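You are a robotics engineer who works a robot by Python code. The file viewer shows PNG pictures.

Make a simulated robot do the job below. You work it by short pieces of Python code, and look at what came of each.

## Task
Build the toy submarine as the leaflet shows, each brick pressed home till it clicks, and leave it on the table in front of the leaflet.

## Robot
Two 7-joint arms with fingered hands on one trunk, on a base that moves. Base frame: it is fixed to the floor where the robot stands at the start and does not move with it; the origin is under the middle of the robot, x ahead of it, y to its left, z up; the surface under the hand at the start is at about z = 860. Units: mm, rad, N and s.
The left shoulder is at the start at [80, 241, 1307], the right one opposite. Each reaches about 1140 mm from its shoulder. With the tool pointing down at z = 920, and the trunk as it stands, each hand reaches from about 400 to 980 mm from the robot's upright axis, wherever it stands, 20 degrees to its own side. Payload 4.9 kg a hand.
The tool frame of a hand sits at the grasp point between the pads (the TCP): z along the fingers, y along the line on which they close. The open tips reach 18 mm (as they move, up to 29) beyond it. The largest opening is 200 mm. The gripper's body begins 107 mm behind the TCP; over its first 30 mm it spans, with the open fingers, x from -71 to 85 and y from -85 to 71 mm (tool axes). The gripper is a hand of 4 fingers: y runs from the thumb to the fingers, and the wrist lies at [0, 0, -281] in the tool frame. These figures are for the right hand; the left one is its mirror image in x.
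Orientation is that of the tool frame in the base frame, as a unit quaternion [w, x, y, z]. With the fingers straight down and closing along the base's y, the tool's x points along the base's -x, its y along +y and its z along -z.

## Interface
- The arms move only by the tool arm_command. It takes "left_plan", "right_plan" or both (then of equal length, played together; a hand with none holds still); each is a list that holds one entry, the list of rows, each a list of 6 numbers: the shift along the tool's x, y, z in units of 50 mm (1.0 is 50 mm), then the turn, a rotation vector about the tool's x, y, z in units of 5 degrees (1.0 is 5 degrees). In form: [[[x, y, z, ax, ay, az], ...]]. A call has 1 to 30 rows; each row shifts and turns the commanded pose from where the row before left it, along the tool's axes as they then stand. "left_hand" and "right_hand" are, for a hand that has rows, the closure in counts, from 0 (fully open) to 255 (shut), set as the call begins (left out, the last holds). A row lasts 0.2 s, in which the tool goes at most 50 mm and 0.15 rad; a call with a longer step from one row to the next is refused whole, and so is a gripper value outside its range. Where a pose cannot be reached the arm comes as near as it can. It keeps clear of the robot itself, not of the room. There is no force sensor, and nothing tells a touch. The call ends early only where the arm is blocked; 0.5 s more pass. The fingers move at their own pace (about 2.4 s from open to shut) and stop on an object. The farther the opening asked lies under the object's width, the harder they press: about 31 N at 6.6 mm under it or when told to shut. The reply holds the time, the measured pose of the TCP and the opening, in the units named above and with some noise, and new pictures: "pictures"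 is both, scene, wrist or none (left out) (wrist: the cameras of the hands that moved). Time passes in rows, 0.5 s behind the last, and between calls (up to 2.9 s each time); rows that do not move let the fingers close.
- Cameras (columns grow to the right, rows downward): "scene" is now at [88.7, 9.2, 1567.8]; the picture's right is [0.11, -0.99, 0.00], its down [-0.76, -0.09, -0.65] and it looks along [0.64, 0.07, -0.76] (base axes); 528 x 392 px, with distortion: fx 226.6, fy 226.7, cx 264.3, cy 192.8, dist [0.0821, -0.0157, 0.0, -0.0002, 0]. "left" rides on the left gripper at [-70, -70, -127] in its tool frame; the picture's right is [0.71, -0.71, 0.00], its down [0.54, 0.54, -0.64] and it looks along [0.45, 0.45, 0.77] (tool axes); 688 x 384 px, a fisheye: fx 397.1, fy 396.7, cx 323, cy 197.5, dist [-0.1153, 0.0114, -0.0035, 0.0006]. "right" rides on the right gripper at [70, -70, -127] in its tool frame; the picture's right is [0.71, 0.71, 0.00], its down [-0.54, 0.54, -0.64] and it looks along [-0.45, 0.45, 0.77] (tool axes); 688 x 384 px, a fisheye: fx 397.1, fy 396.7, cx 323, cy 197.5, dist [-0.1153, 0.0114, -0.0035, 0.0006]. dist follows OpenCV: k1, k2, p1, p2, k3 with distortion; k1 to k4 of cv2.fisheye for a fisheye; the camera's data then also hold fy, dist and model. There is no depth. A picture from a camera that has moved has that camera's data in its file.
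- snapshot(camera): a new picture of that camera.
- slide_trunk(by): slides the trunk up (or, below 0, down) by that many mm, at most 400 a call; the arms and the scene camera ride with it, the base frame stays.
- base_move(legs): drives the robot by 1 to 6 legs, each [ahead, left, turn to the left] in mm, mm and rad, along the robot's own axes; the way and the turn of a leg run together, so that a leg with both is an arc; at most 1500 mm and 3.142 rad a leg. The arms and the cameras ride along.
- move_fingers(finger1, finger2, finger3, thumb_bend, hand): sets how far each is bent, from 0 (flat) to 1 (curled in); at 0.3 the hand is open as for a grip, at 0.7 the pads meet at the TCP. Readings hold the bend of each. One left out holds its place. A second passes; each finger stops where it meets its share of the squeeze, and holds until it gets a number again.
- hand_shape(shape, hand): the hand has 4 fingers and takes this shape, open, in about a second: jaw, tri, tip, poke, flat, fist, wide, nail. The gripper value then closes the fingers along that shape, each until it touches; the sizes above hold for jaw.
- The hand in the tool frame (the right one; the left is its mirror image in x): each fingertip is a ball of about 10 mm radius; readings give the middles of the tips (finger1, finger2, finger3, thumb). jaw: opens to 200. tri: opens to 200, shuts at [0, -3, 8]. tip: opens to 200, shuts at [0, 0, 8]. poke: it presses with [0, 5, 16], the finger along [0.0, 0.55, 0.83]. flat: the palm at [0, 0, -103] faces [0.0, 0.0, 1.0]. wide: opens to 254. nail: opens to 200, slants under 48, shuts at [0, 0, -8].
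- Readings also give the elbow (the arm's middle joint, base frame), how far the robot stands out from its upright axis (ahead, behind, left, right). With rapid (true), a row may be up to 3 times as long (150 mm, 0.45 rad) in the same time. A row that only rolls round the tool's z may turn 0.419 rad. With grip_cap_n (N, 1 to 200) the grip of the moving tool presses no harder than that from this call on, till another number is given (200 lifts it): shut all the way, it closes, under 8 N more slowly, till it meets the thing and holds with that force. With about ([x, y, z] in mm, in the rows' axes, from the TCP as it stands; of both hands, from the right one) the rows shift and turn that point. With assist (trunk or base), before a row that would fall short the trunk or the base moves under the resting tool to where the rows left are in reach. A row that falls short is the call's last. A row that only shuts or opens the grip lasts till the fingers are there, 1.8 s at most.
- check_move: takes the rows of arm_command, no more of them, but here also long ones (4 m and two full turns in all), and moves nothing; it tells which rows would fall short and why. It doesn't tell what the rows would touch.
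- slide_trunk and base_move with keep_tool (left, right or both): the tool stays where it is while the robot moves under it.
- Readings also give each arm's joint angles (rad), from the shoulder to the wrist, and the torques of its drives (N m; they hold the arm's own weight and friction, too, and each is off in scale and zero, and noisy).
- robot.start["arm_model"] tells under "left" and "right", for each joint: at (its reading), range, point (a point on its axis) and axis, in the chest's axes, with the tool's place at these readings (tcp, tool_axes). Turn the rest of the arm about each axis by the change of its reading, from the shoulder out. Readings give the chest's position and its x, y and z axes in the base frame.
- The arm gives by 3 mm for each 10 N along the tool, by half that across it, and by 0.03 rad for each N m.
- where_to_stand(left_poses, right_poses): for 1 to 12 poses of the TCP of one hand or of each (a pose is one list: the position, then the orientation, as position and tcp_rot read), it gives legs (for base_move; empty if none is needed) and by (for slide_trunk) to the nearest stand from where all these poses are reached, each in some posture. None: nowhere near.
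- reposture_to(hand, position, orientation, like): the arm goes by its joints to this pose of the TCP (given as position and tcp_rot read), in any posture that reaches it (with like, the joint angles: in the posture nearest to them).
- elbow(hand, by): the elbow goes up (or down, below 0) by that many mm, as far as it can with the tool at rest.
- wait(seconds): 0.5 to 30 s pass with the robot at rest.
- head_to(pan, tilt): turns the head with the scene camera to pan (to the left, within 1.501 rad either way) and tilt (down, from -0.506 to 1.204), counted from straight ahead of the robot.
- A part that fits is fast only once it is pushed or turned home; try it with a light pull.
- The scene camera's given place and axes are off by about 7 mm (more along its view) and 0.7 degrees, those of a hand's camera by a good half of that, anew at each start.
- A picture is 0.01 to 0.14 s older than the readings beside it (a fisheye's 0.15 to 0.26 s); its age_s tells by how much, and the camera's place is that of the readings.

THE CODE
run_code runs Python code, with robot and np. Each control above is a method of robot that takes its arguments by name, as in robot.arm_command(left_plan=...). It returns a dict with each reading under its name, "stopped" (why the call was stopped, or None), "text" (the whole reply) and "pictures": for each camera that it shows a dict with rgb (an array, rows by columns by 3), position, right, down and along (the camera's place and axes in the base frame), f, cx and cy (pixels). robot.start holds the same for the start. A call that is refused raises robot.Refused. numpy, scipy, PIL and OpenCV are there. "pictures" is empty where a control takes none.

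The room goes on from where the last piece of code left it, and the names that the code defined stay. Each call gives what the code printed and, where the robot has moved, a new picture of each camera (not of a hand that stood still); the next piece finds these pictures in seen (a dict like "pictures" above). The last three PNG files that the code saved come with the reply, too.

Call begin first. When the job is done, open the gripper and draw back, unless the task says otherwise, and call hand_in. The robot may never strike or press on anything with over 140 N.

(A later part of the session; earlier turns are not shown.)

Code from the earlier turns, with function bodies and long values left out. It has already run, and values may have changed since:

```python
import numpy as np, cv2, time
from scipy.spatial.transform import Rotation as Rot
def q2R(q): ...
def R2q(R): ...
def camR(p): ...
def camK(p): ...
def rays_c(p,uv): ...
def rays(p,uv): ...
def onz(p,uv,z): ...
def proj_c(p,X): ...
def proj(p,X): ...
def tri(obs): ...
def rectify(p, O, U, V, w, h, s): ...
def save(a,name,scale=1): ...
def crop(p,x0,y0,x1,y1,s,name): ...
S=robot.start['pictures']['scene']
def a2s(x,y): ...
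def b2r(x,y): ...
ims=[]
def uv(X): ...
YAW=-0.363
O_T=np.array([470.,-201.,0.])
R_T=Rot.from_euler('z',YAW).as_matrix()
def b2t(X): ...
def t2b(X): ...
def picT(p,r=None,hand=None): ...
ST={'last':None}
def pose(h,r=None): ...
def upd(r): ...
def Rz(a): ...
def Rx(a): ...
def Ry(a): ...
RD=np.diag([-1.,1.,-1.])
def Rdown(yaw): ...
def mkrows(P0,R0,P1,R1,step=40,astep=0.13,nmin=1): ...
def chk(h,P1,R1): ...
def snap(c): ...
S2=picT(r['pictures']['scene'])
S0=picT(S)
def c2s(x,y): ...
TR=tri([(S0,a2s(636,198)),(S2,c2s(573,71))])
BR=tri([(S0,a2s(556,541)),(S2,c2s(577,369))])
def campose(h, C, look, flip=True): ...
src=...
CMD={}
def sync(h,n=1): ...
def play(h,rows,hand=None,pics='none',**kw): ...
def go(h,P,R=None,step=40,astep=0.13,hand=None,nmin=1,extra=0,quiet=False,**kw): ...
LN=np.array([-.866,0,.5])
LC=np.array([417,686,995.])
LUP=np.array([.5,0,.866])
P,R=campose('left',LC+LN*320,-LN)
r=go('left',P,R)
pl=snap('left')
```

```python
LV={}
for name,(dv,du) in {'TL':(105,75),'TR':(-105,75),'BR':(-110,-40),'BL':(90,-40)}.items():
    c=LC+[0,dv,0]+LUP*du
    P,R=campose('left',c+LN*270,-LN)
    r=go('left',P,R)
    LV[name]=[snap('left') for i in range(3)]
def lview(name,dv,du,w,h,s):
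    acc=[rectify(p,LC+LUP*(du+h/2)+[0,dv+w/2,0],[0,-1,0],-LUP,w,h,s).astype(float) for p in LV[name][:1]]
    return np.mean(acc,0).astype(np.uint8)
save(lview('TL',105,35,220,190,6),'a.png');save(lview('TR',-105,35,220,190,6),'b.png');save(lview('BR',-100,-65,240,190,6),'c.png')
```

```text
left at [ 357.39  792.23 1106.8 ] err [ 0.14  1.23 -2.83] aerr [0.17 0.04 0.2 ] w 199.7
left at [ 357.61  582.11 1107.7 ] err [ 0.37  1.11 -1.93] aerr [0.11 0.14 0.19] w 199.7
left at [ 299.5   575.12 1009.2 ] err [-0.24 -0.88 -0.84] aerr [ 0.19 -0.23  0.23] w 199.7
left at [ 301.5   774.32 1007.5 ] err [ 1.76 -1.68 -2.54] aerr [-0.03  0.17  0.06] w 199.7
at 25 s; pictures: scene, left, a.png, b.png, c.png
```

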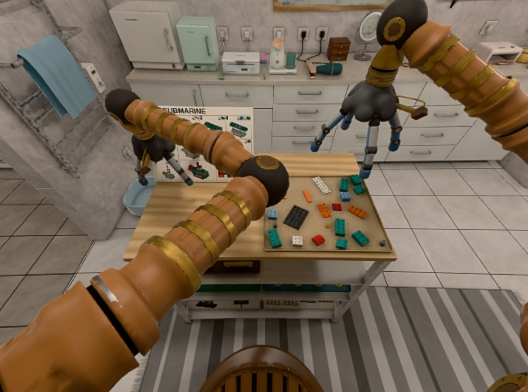

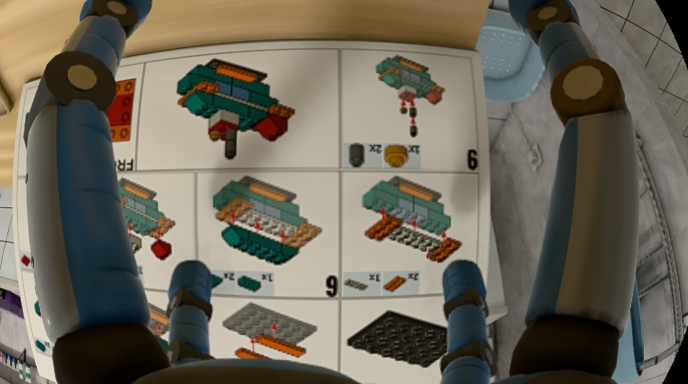

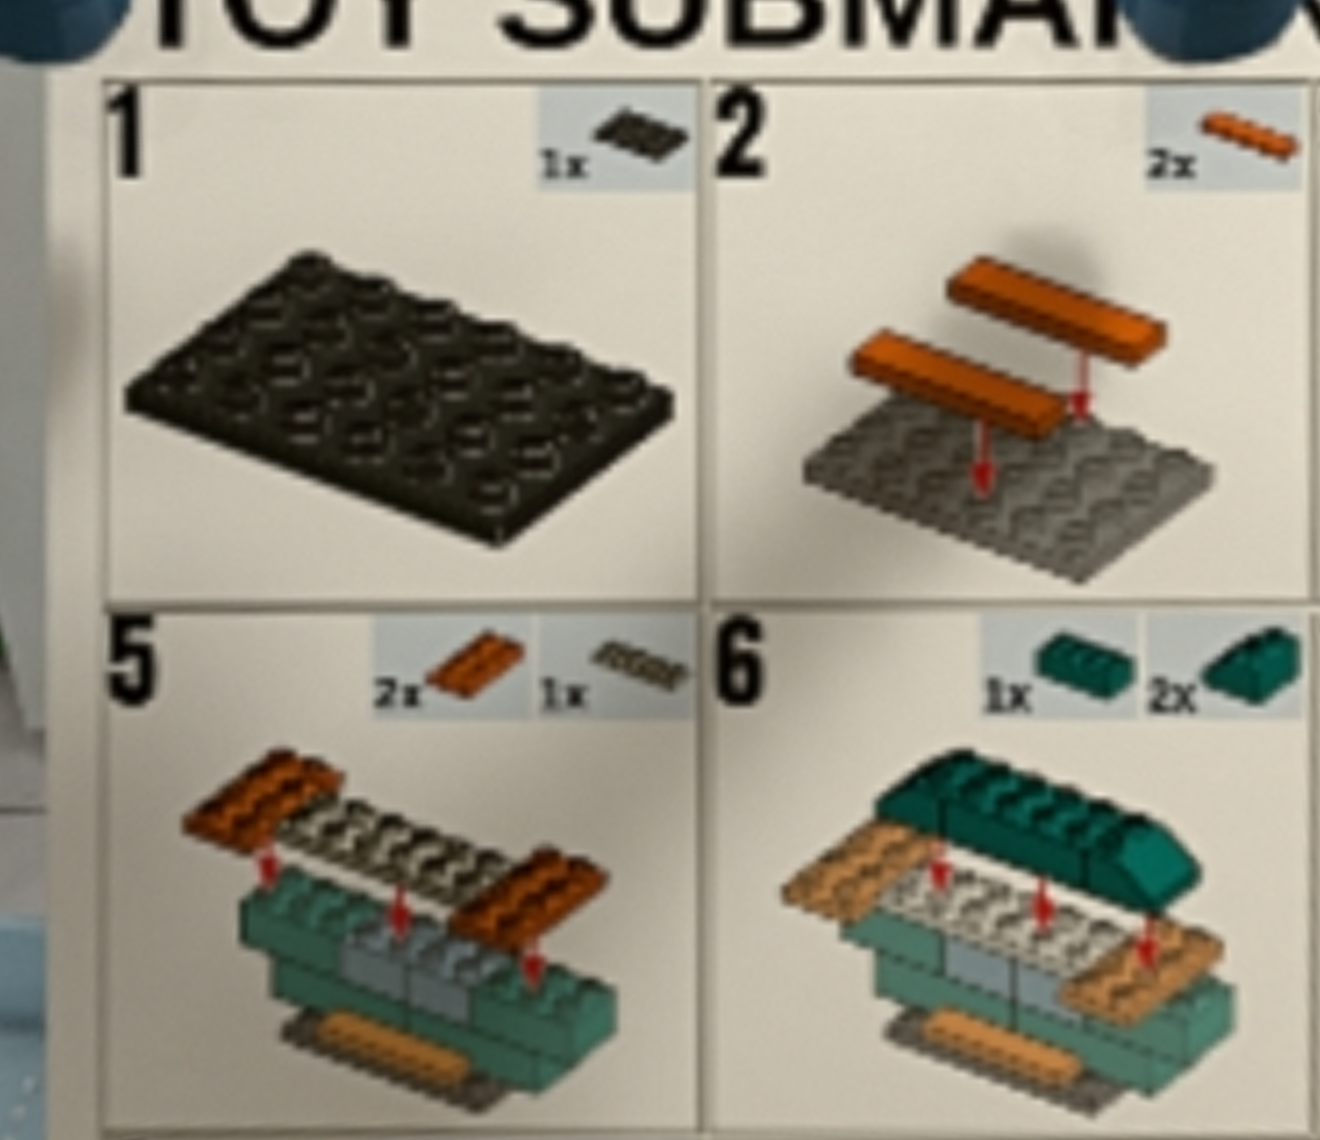

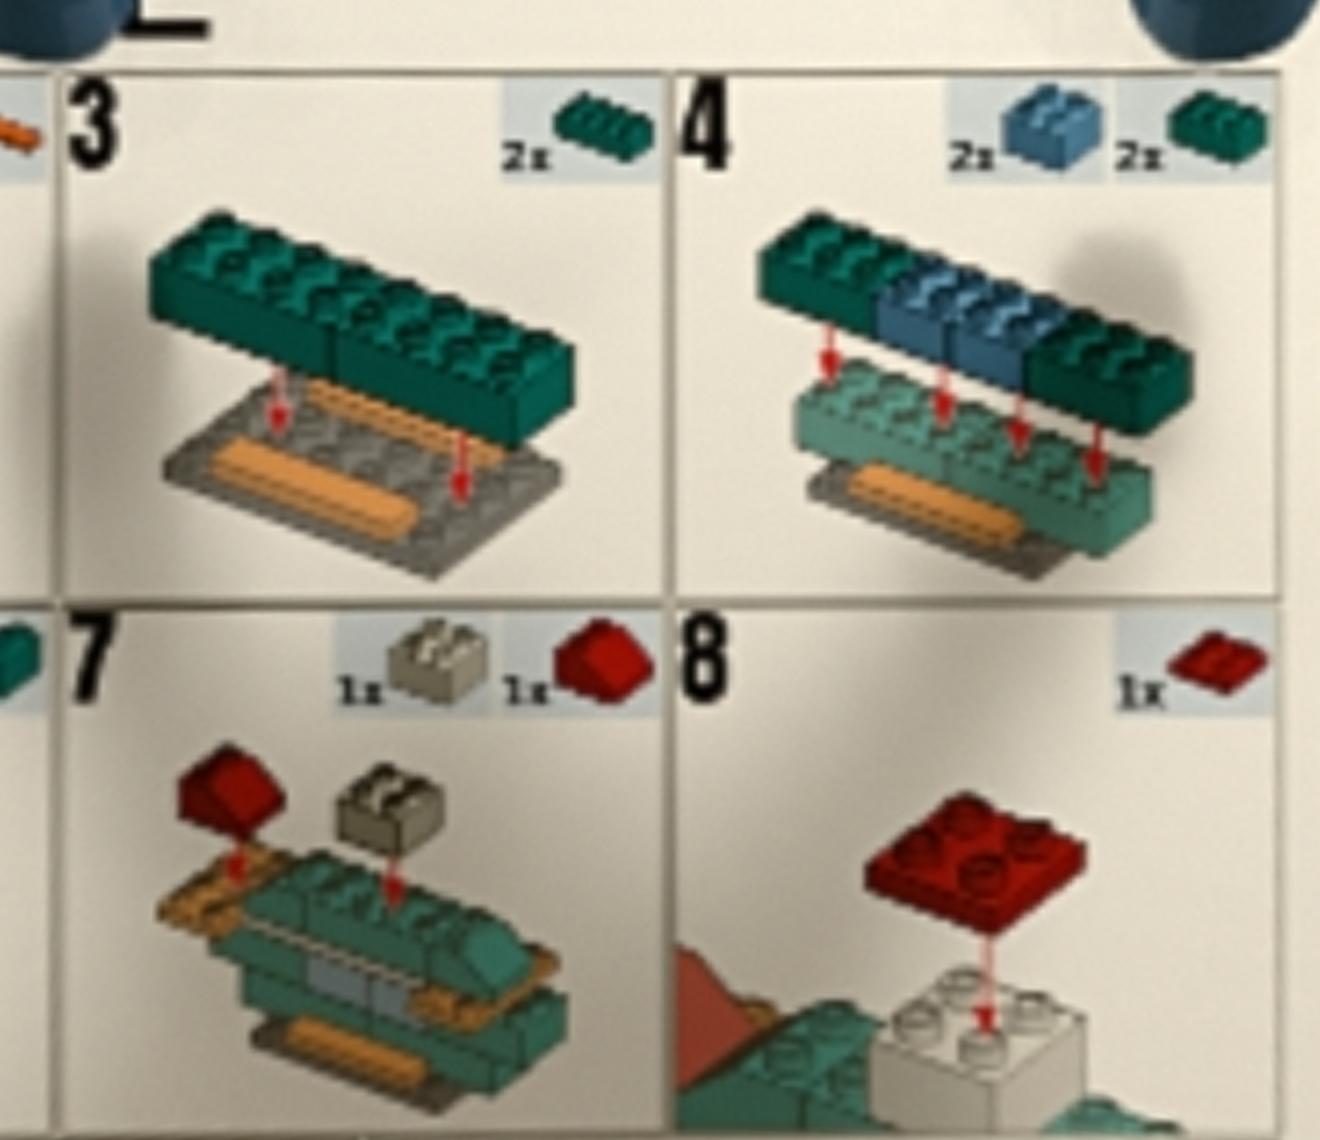

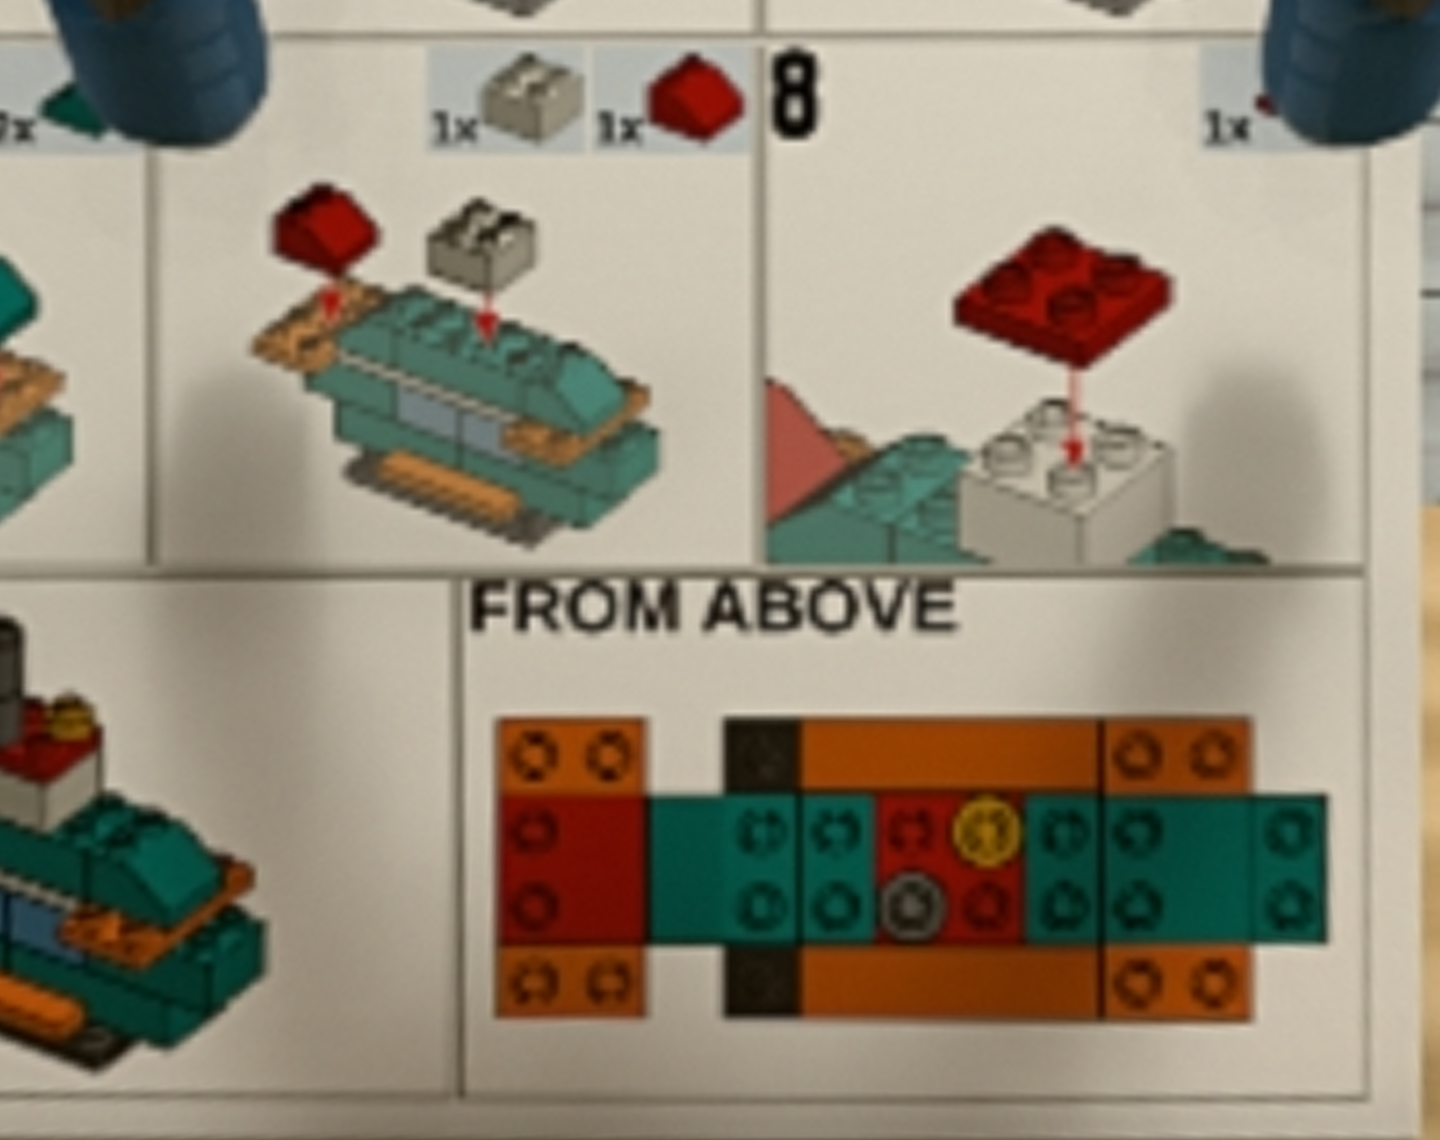

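```python
save(lview('BL',75,-90,270,120,5.5),'a.png')
r=go('left',[150,780,1100],Rdown(-45))
```

```text
left at [ 150.27  780.73 1097.8 ] err [ 0.27  0.73 -2.2 ] aerr [-0.14 -0.09  0.29] w 199.7
at 29 s; pictures: scene, left, a.png
```

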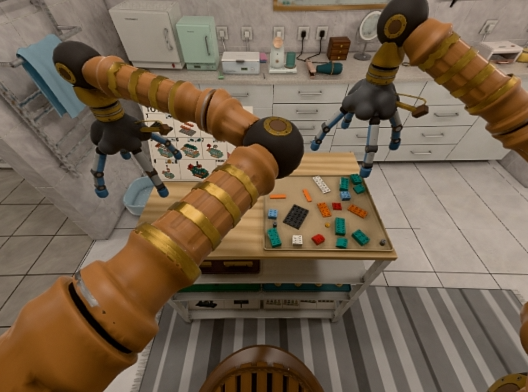

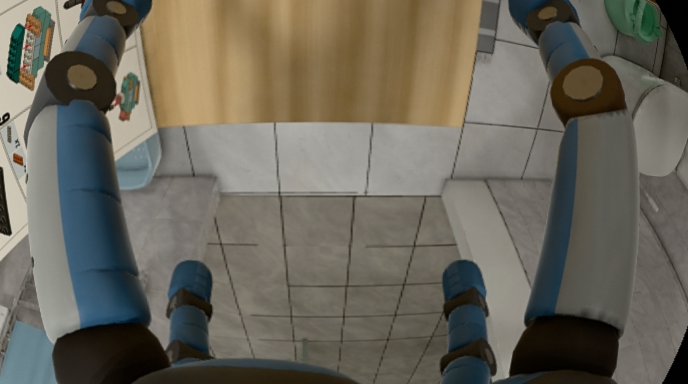

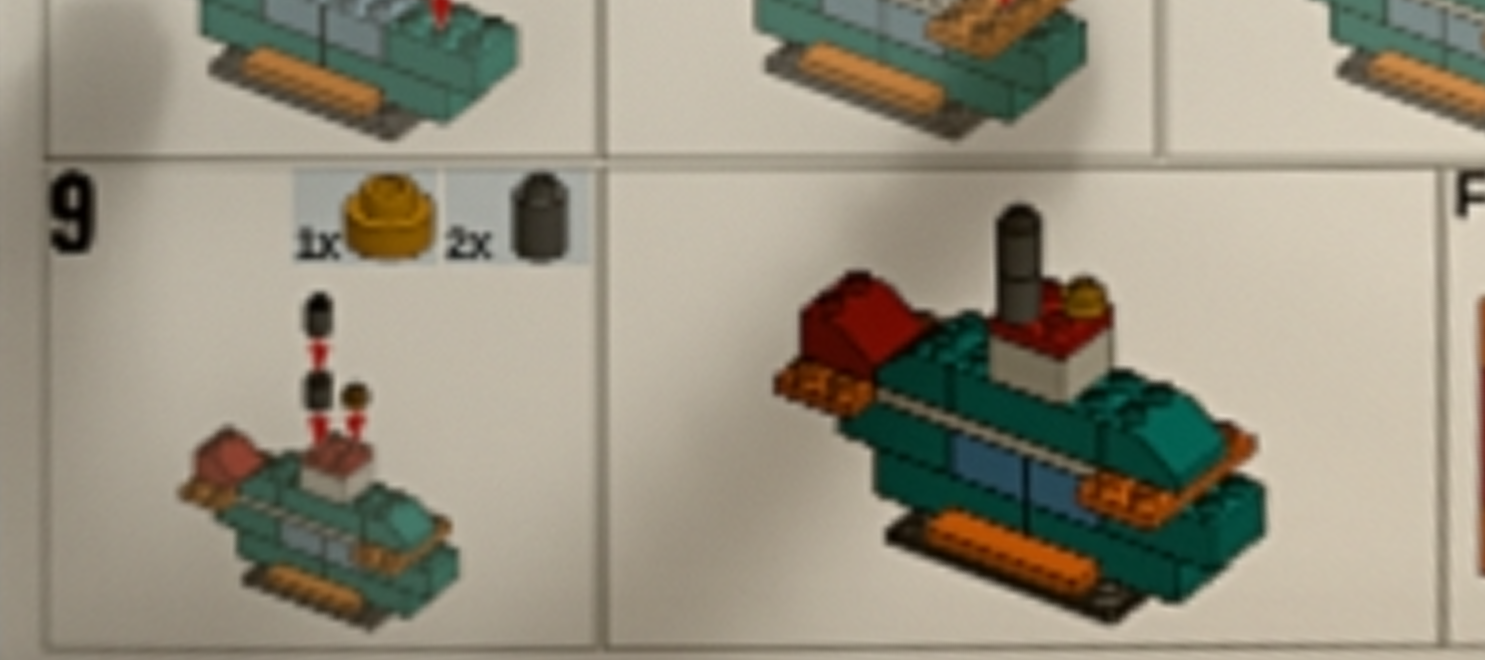

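```python
r=go('left',[120,800,1100],Rdown(90))
r=go('right',[150,330,1080],Rdown(0))
out=[]
for sh in ('tip','nail','tri','poke'):
    r=upd(robot.hand_shape(shape=sh,hand='right'))
    print(sh,r['right_width'],r['right_bend'],r['right_fingertips'])
    for c in ((180,215,255) if sh!='poke' else ()):
        r=go('right',CMD['right'][0],hand=c,extra=9,quiet=True)
        print('  ',c,r['right_width'],r['right_bend'],r['right_fingertips'])
        if c==215: out.append(snap('right')['rgb'])
    if sh=='poke': out.append(snap('right')['rgb'])
save(np.vstack([np.hstack(out[:2]),np.hstack(out[2:])]),'a.png')
```

```text
left at [ 120.49  800.55 1096.4 ] err [ 0.49  0.55 -3.6 ] aerr [-0.22 -0.12  0.12] w 199.7
right at [ 152.7   335.27 1075.1 ] err [ 2.7   5.27 -4.9 ] aerr [-0.17  0.32 -0.05] w 199.8
tip 199.8 [0.0, 0.3, 0.0, 0.3] [[144.3, 0.0, -11.9], [0.2, 109.1, 8.9], [-144.4, -0.3, -12.6], [-0.1, -110.2, 7.9]]
   180 57.2 [0.0, 0.58, 0.0, 0.59] [[145.7, 0.0, -12.8], [0.5, 39.4, 7.6], [-145.9, -0.3, -12.6], [-0.1, -39.1, 8.1]]
   215 31.1 [0.0, 0.64, 0.0, 0.64] [[145.3, 0.3, -13.9], [0.3, 24.8, 7.4], [-145.9, -0.3, -12.6], [0.2, -24.4, 7.9]]
   255 0.2 [0.26, 0.71, 0.26, 0.7] [[115.2, 0.4, 6.1], [-0.5, 6.9, 8.2], [-114.7, -0.5, 6.8], [0.0, -5.8, 7.1]]
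nail 186.4 [0.0, 0.31, 0.0, 0.33] [[145.1, 0.4, -12.4], [0.1, 106.2, 9.9], [-141.6, 0.5, -9.7], [0.6, -102.6, 10.7]]
   180 57.8 [0.0, 0.61, 0.0, 0.53] [[146.1, -0.3, -14.0], [0.5, 39.9, -1.4], [-145.9, 0.0, -12.2], [0.0, -38.7, 0.5]]
   215 32.3 [0.0, 0.7, 0.0, 0.58] [[145.9, -0.1, -11.7], [-0.3, 24.5, -7.8], [-145.9, 0.0, -12.2], [-0.4, -24.4, -7.9]]
   255 0.0 [0.26, 0.76, 0.26, 0.88] [[116.4, 1.6, 5.9], [0.2, 7.1, -8.9], [-116.0, -0.5, 5.8], [-0.2, -5.8, -9.5]]
tri 198.3 [0.3, 0.33, 0.29, 0.31] [[110.3, 0.6, 8.1], [-0.7, 101.8, 11.5], [-110.2, 0.3, 8.2], [0.3, -105.0, 9.7]]
   180 58.6 [0.58, 0.58, 0.58, 0.58] [[38.2, -0.1, 7.1], [0.4, 38.4, 8.3], [-39.3, -0.7, 8.0], [0.7, -38.6, 7.8]]
   215 30.9 [0.64, 0.64, 0.64, 0.64] [[24.6, -0.4, 8.2], [0.3, 24.5, 7.7], [-24.8, -0.5, 7.9], [-0.4, -25.7, 7.8]]
   255 0.0 [0.7, 0.7, 0.69, 0.7] [[10.0, -0.3, 9.0], [0.8, 8.3, 9.2], [-10.0, 0.5, 8.6], [-0.2, -7.9, 8.6]]
poke 0.0 [0.75, 0.75, 0.75, 0.82] [[32.8, 0.3, -35.2], [-0.8, 32.3, -34.8], [-32.1, -0.6, -35.3], [0.5, 2.3, 5.9]]
at 73 s; pictures: scene, right, left, a.png
```

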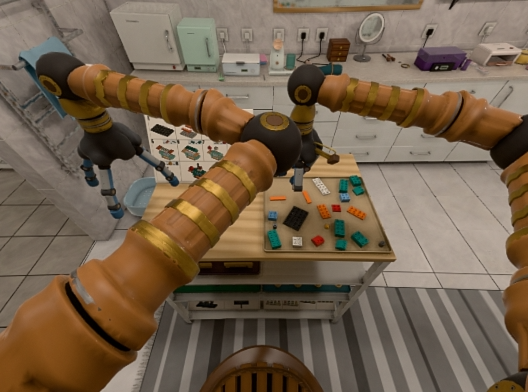

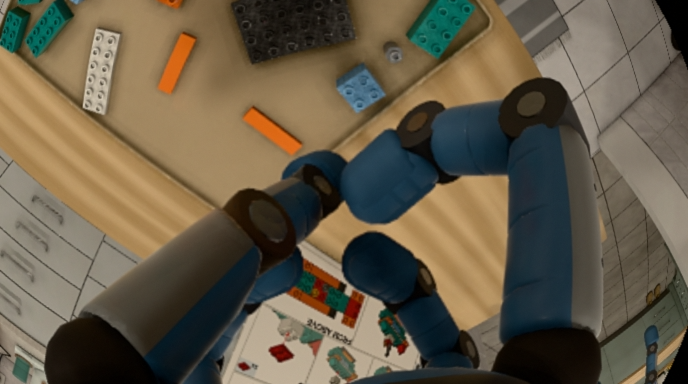

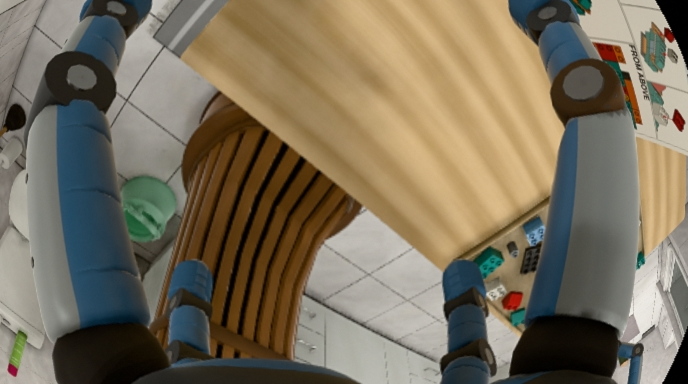

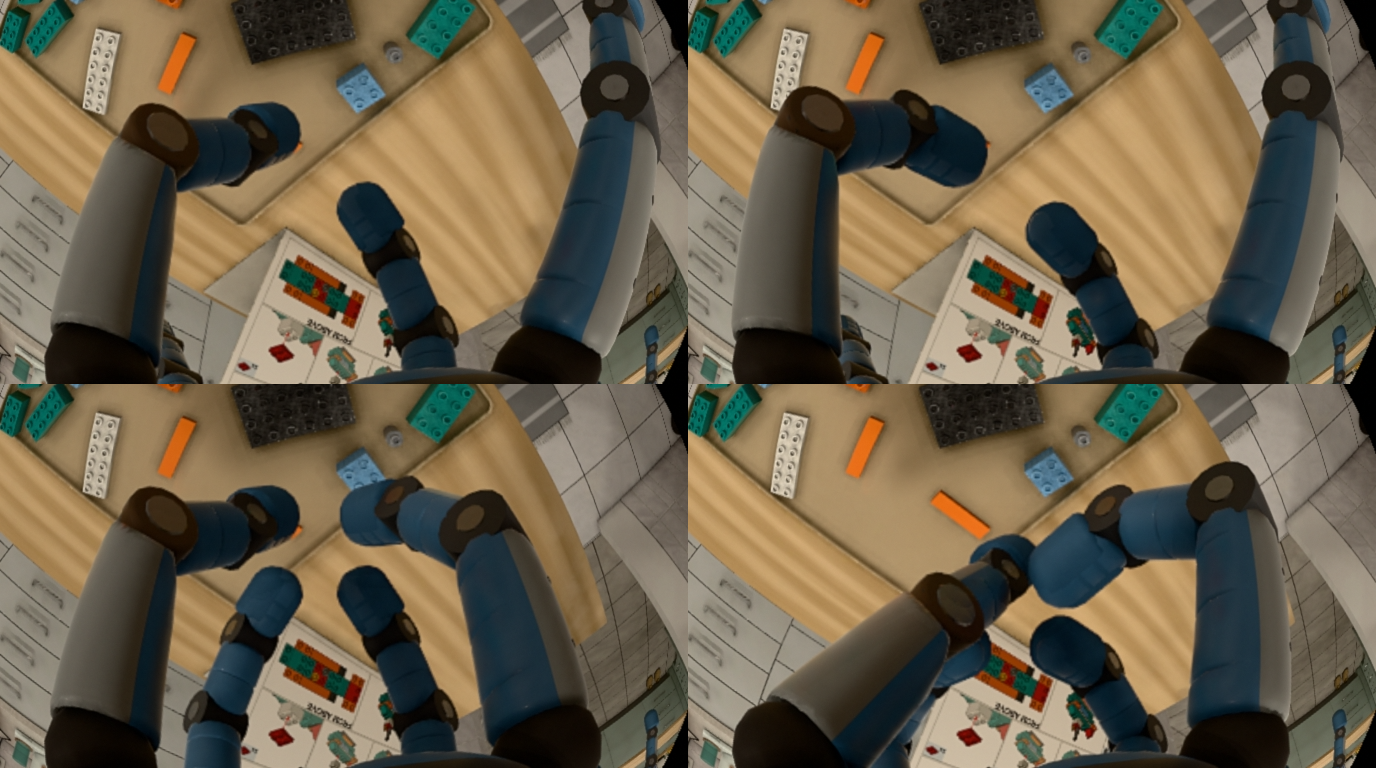

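```python
r=upd(robot.hand_shape(shape='tip',hand='right'))
r=go('right',[150,330,1000],Rdown(0),hand=215)
print(r['right_joint angles'],r['left_joint angles'])
look=np.array([0.35,-1,-0.25]); look/=np.linalg.norm(look)
P,R=campose('left',np.array([150,330,995])-look*400,look)
print(P,R); print(chk('left',P,R))
for y in (-90,-45,45,90,135): print(y,chk('right',[150,330,1000],Rdown(y))[:200])
```

```text
right at [152.75 332.61 997.  ] err [ 2.75  2.61 -3.  ] aerr [-0.13  0.09  0.07] w 161.7
[0.654, 1.447, -1.6, 1.922, 1.461, -1.593, -0.311] [-0.705, 1.574, 1.464, 2.037, -1.634, -1.672, 1.82]
[  72.71  550.84 1044.44] [[ 0.85 -0.48  0.2 ]
 [-0.3  -0.77 -0.57]
 [ 0.42  0.42 -0.8 ]]
every row is in reach
left fingertips at the last pose, as now bent (base frame): [[655.0, 349.0, 993.0], [652.0, 224.0, 1086.0], [807.0, 219.0, 1085.0], [811.0, 344.0, 993.0]]
-90 every row is in reach
right fingertips at the last pose, as now bent (base frame): [[778.0, 190.0, 1014.0], [799.0, 26.0, 993.0], [674.0, -83.0, 1014.0], [647.0, 84.0, 993.0]]
-45 every row is in reach
right fingertips at the last pose, as now bent (base frame): [[666.0, 187.0, 1014.0], [794.0, 84.0, 993.0], [786.0, -80.0, 1014.0], [652.0, 20.0, 993.0]]
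45 every row is in reach
right fingertips at the last pose, as now bent (base frame): [[593.0, -6.0, 1014.0], [698.0, 116.0, 993.0], [859.0, 113.0, 1013.0], [758.0, -18.0, 993.0]]
90 every row is in reach
right fingertips at the last pose, as now bent (base frame): [[674.0, -83.0, 1014.0], [666.0, 76.0, 993.0], [778.0, 190.0, 1014.0], [795.0, 27.0, 993.0]]
135 every row is in reach
right fingertips at the last pose, as now bent (base frame): [[786.0, -80.0, 1013.0], [671.0, 29.0, 992.0], [667.0, 187.0, 1013.0], [791.0, 82.0, 992.0]]
at 76 s; pictures: scene, right
```

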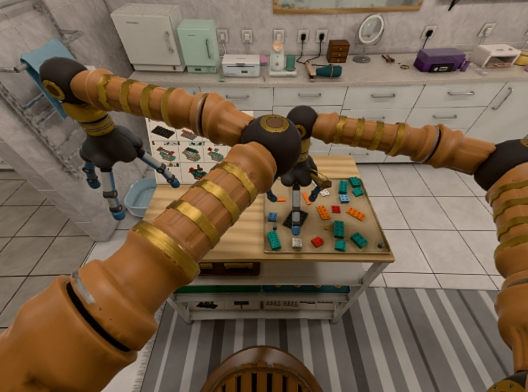

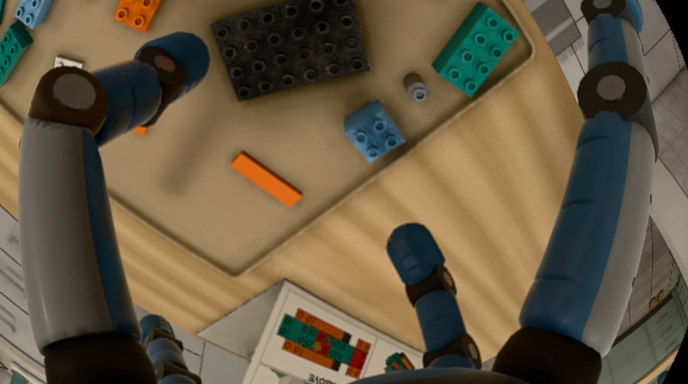

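```python
r=go('right',[150,300,1000],Rdown(-90))
look=np.array([0.3,-1,-0.15]); look/=np.linalg.norm(look)
P,R=campose('left',np.array([150,300,995])-look*430,look)
r=go('left',P,R)
out=[]
pl=snap('left'); 
def zoom(p,X,half,s,up=(0,0,1)):
    X=np.array(X,float); a=X-p['position']; a/=np.linalg.norm(a); r_=np.cross(a,up); r_/=np.linalg.norm(r_); d=np.cross(a,r_)
    hw,hh=(half,half) if np.isscalar(half) else half
    return rectify(p,X-r_*hw-d*hh,r_,d,2*hw,2*hh,s)
out.append(zoom(pl,[150,300,1030],(110,70),5))
r=upd(robot.hand_shape(shape='nail',hand='right'))
r=go('right',CMD['right'][0],hand=225,extra=12); print(r['right_fingertips'])
pl=snap('left'); out.append(zoom(pl,[150,300,1030],(110,70),5))
save(np.vstack(out),'a.png')
```

```text
right at [153.16 301.96 997.4 ] err [ 3.16  1.96 -2.6 ] aerr [ 0.09 -0.07  0.18] w 30.9
left at [  75.    555.32 1026.5 ] err [ 1.77 -0.55 -1.21] aerr [-0.17 -0.2   0.14] w 199.7
right at [153.07 301.93 997.4 ] err [ 3.07  1.93 -2.6 ] aerr [ 0.09 -0.07  0.18] w 24.0
[[146.7, -0.1, -13.6], [-1.1, 22.0, -7.6], [-143.0, -0.1, -11.1], [0.3, -22.3, -7.7]]
at 90 s; pictures: scene, right, left, a.png
```

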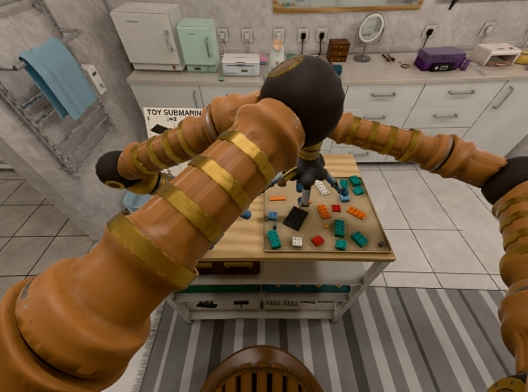

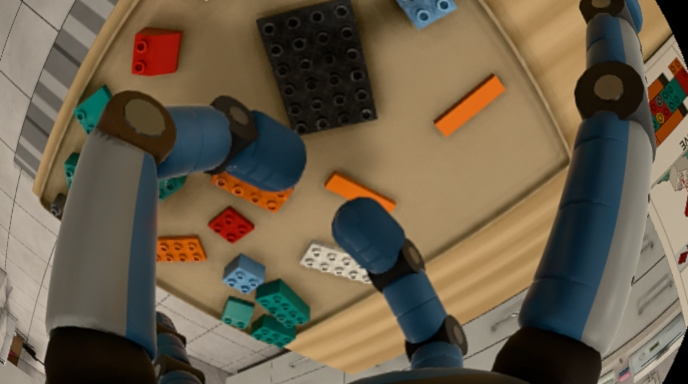

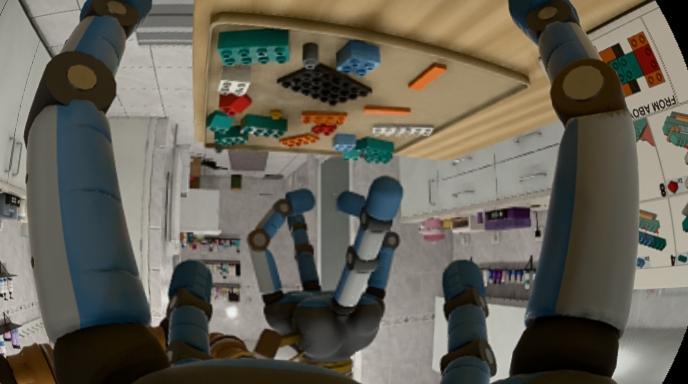

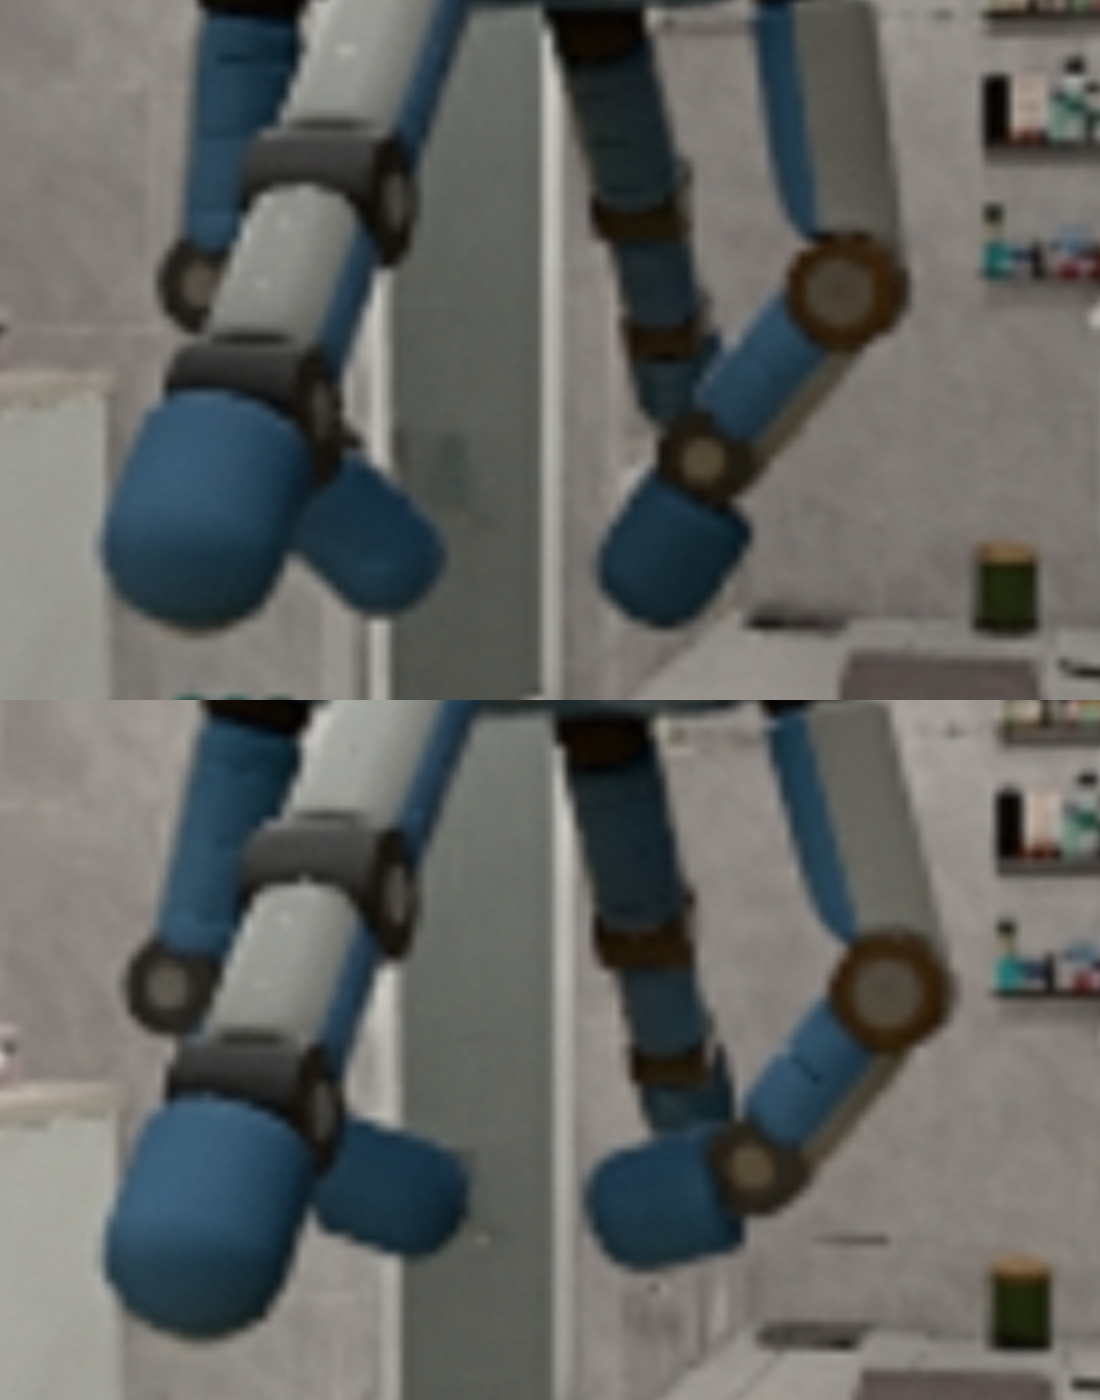

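```python
import os; print(os.cpu_count())
r=go('left',[100,800,1100],Rdown(90))
r=upd(robot.hand_shape(shape='tip',hand='right'))
r=go('right',[200,250,1000],Rdown(-90),hand=0,extra=3)
for i in range(4):
    p=snap('right'); print(ST['last']['time_s'],pose('right')[0],p['position'],p['along'],p['age_s'])
for i in range(4):
    r=upd(robot.wait(seconds=1)); print(r['time_s'],pose('right')[0],r['right_joint angles'],r['right_joint torques'])
for i in range(4):
    r=go('right',CMD['right'][0]+[0,0,1 if i%2 else -1]); print(r['right_joint angles'])
print(robot.snapshot(camera='right').keys())
```

```text
2
left at [ 100.89  800.06 1099.6 ] err [ 0.89  0.06 -0.4 ] aerr [-0.04 -0.25 -0.07] w 199.7
right at [202.69 249.   997.2 ] err [ 2.69 -1.   -2.8 ] aerr [-0.35  0.1  -0.07] w 200.1
94.4 [202.69 249.   997.2 ] [ 132.21  320.21 1123.4 ] [ 0.45 -0.46 -0.76] 0.209
94.4 [202.69 249.   997.2 ] [ 132.21  320.21 1123.4 ] [ 0.45 -0.46 -0.76] 0.209
94.4 [202.69 249.   997.2 ] [ 132.21  320.21 1123.4 ] [ 0.45 -0.46 -0.76] 0.209
94.4 [202.69 249.   997.2 ] [ 132.21  320.21 1123.4 ] [ 0.45 -0.46 -0.76] 0.209
95.4 [202.65 249.41 997.3 ] [0.759, 1.393, -1.524, 1.82, 1.419, -1.674, 1.045] [1.06, 20.85, 17.49, 0.31, 0.37, 0.15, -0.09]
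96.4 [202.65 249.41 997.3 ] [0.759, 1.393, -1.524, 1.82, 1.419, -1.674, 1.045] [0.98, 21.07, 17.51, 0.43, 0.37, 0.18, -0.1]
97.4 [202.65 249.41 997.3 ] [0.759, 1.393, -1.524, 1.82, 1.419, -1.674, 1.045] [0.97, 21.04, 17.61, 0.4, 0.38, 0.12, -0.13]
98.4 [202.65 249.41 997.3 ] [0.759, 1.393, -1.524, 1.82, 1.419, -1.674, 1.045] [1.0, 21.12, 17.59, 0.37, 0.4, 0.19, -0.16]
right at [200.93 250.26 996.2 ] err [ 0.93  0.26 -2.8 ] aerr [-0.41  0.01 -0.07] w 200.1
[0.759, 1.391, -1.524, 1.82, 1.417, -1.672, 1.045]
right at [200.83 250.54 997.5 ] err [ 0.83  0.54 -2.5 ] aerr [-0.41  0.01 -0.07] w 200.1
[0.759, 1.391, -1.522, 1.822, 1.419, -1.674, 1.047]
right at [201.61 250.73 996.9 ] err [ 1.61  0.73 -2.1 ] aerr [-0.41  0.01 -0.07] w 200.1
[0.757, 1.391, -1.524, 1.82, 1.417, -1.674, 1.045]
right at [200.76 252.12 998.8 ] err [ 0.76  2.12 -1.2 ] aerr [-0.41  0.01 -0.07] w 200.1
[0.757, 1.393, -1.52, 1.822, 1.419, -1.676, 1.049]
dict_keys(['stopped', 'text', 'taken', 'pictures'])
at 101 s; pictures: scene, right, left
```

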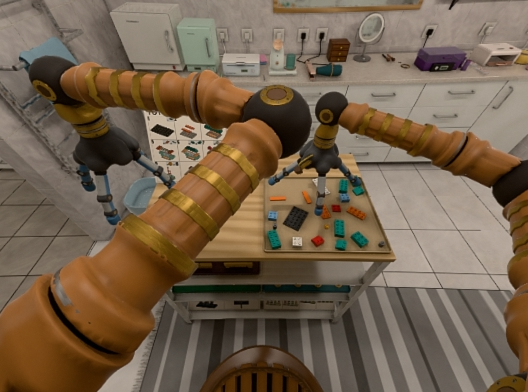

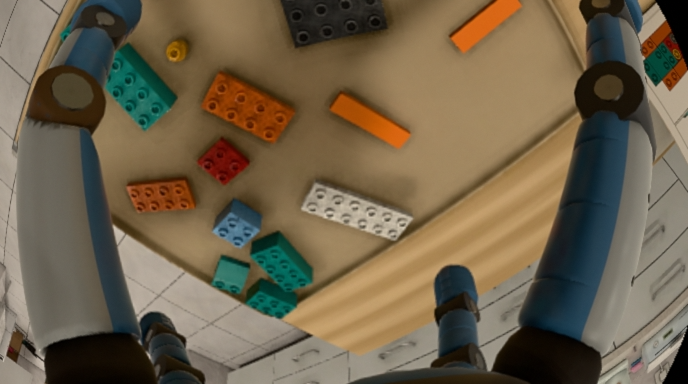

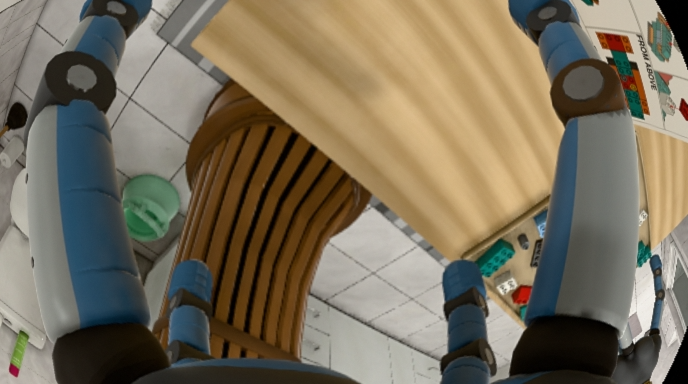

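```python
import pickle
def view(h):
    p=snap(h); p['hand']=h; p['tcp']=pose(h); p['cmd']=CMD[h]; p['tips']=np.array(ST['last'][h+'_fingertips']); return p
DS=[]
plan=[(200,250,950,-90,0,0),(120,330,940,-90,0,0),(120,130,940,-90,0,0),(290,120,940,-90,0,0),(250,150,950,-135,0,0),(130,250,950,-170,0,0),(180,330,950,-135,0,0),
      (200,250,980,-90,0,20),(200,330,940,-45,0,0),(130,130,940,-45,0,0),(290,130,940,0,0,0),(150,300,950,0,0,0),(180,220,990,0,15,-15),(150,150,940,45,0,0),(150,330,940,45,0,0),(250,200,950,90,0,0),(130,280,950,90,0,0),(160,200,950,125,0,0)]
for u,v,z,yw,rx,ry in plan:
    r=go('right',[u,v,z],Rx(rx)@Ry(ry)@Rdown(yw),extra=2)
    DS.append(view('right'))
pickle.dump(DS,open('ds.pkl','wb'))
save(np.vstack([np.hstack([d['rgb'] for d in DS[i:i+3]]) for i in range(0,18,3)]),'a.png',0.75)
```

```text
right at [201.41 251.83 947.6 ] err [ 1.41  1.83 -2.4 ] aerr [-0.41  0.01 -0.07] w 200.1
right at [121.12 330.55 937.6 ] err [ 1.12  0.55 -2.4 ] aerr [-0.38 -0.15 -0.14] w 200.1
right at [118.32 131.48 937.5 ] err [-1.68  1.48 -2.5 ] aerr [-0.35  0.1  -0.14] w 200.1
right at [290.03 123.   938.1 ] err [ 0.03  3.   -1.9 ] aerr [-0.19  0.13 -0.14] w 200.1
right at [251.55 151.07 948.7 ] err [ 1.55  1.07 -1.3 ] aerr [-0.1  -0.06 -0.08] w 200.1
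right at [134.55 249.86 947.  ] err [ 4.55 -0.14 -3.  ] aerr [-0.22 -0.06  0.02] w 200.1
right at [183.34 329.79 947.4 ] err [ 3.34 -0.21 -2.6 ] aerr [ 0.06 -0.1   0.04] w 200.1
right at [201.11 252.89 978.2 ] err [ 1.11  2.89 -1.8 ] aerr [ 0.26  0.1  -0.19] w 200.1
right at [202.31 331.11 937.2 ] err [ 2.31  1.11 -2.8 ] aerr [-0.47 -0.02  0.14] w 200.1
right at [131.   131.06 937.  ] err [ 1.    1.06 -3.  ] aerr [-0.06  0.25  0.04] w 200.1
right at [292.97 130.75 938.3 ] err [ 2.97  0.75 -1.7 ] aerr [-0.27  0.18  0.07] w 200.1
right at [153.26 300.29 948.4 ] err [ 3.26  0.29 -1.6 ] aerr [-0.25  0.07  0.07] w 200.1
right at [182.33 220.94 988.6 ] err [ 2.33  0.94 -1.4 ] aerr [-0.1  -0.19  0.1 ] w 200.1
right at [152.14 151.17 938.6 ] err [ 2.14  1.17 -1.4 ] aerr [-0.19 -0.12 -0.08] w 200.1
right at [151.47 333.73 939.7 ] err [ 1.47  3.73 -0.3 ] aerr [-0.19 -0.12 -0.19] w 200.1
right at [251.88 200.61 947.3 ] err [ 1.88  0.61 -2.7 ] aerr [-0.25  0.04  0.02] w 200.1
right at [132.06 281.75 945.9 ] err [ 2.06  1.75 -4.1 ] aerr [-0.28  0.2  -0.14] w 200.1
right at [161.13 202.4  947.3 ] err [ 1.13  2.4  -2.7 ] aerr [-0.25 -0.04 -0.14] w 200.1
at 132 s; pictures: scene, right, a.png
```

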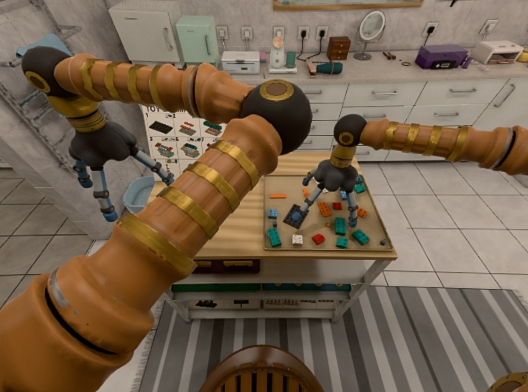

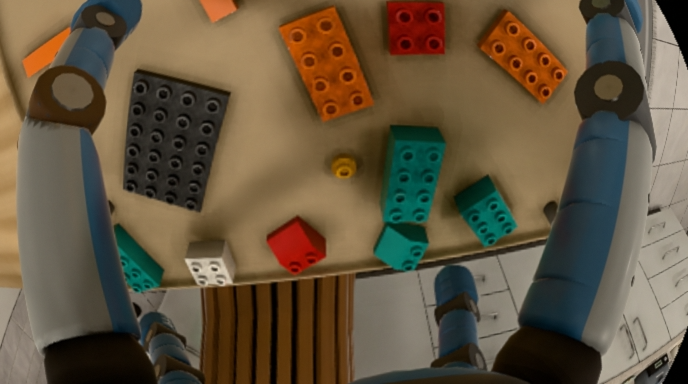

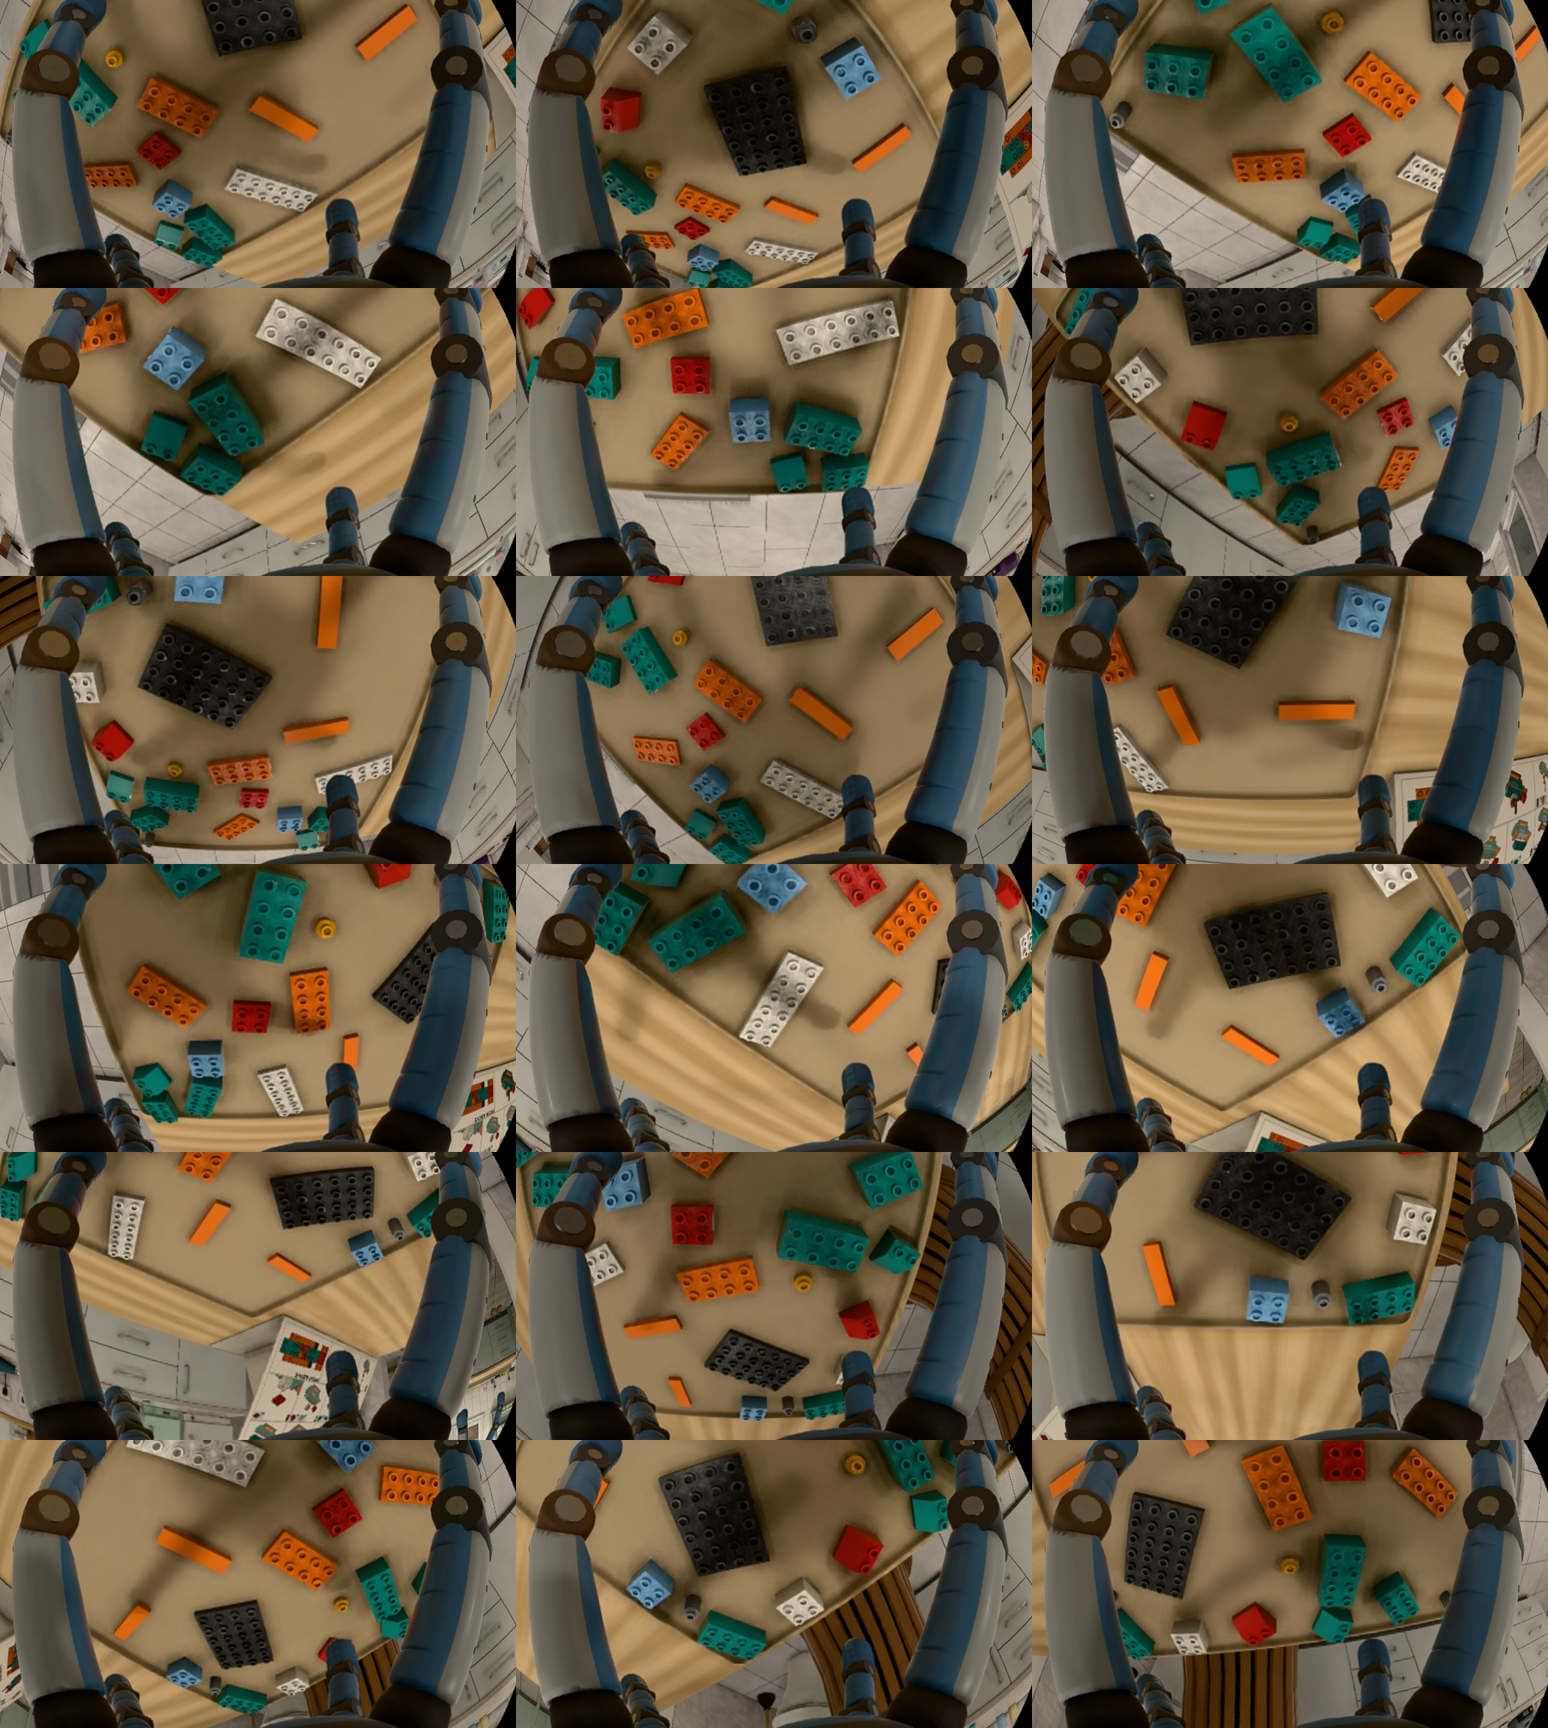

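```python
save(DS[9]['rgb'][0:260,150:560],'a.png',3.5)
def topview(p,z,u0=0,u1=400,v0=0,v1=450,s=2.5):
    return rectify(p,[u1,v1,z],[0,-1,0],[-1,0,0],v1-v0,u1-u0,s)
save(np.hstack([topview(DS[7],862,s=2),topview(DS[17],862,s=2)]),'b.png')
save(DS[14]['rgb'][0:260,150:560],'c.png',3.5)
```

```text
at 132 s; pictures: a.png, b.png, c.png
```

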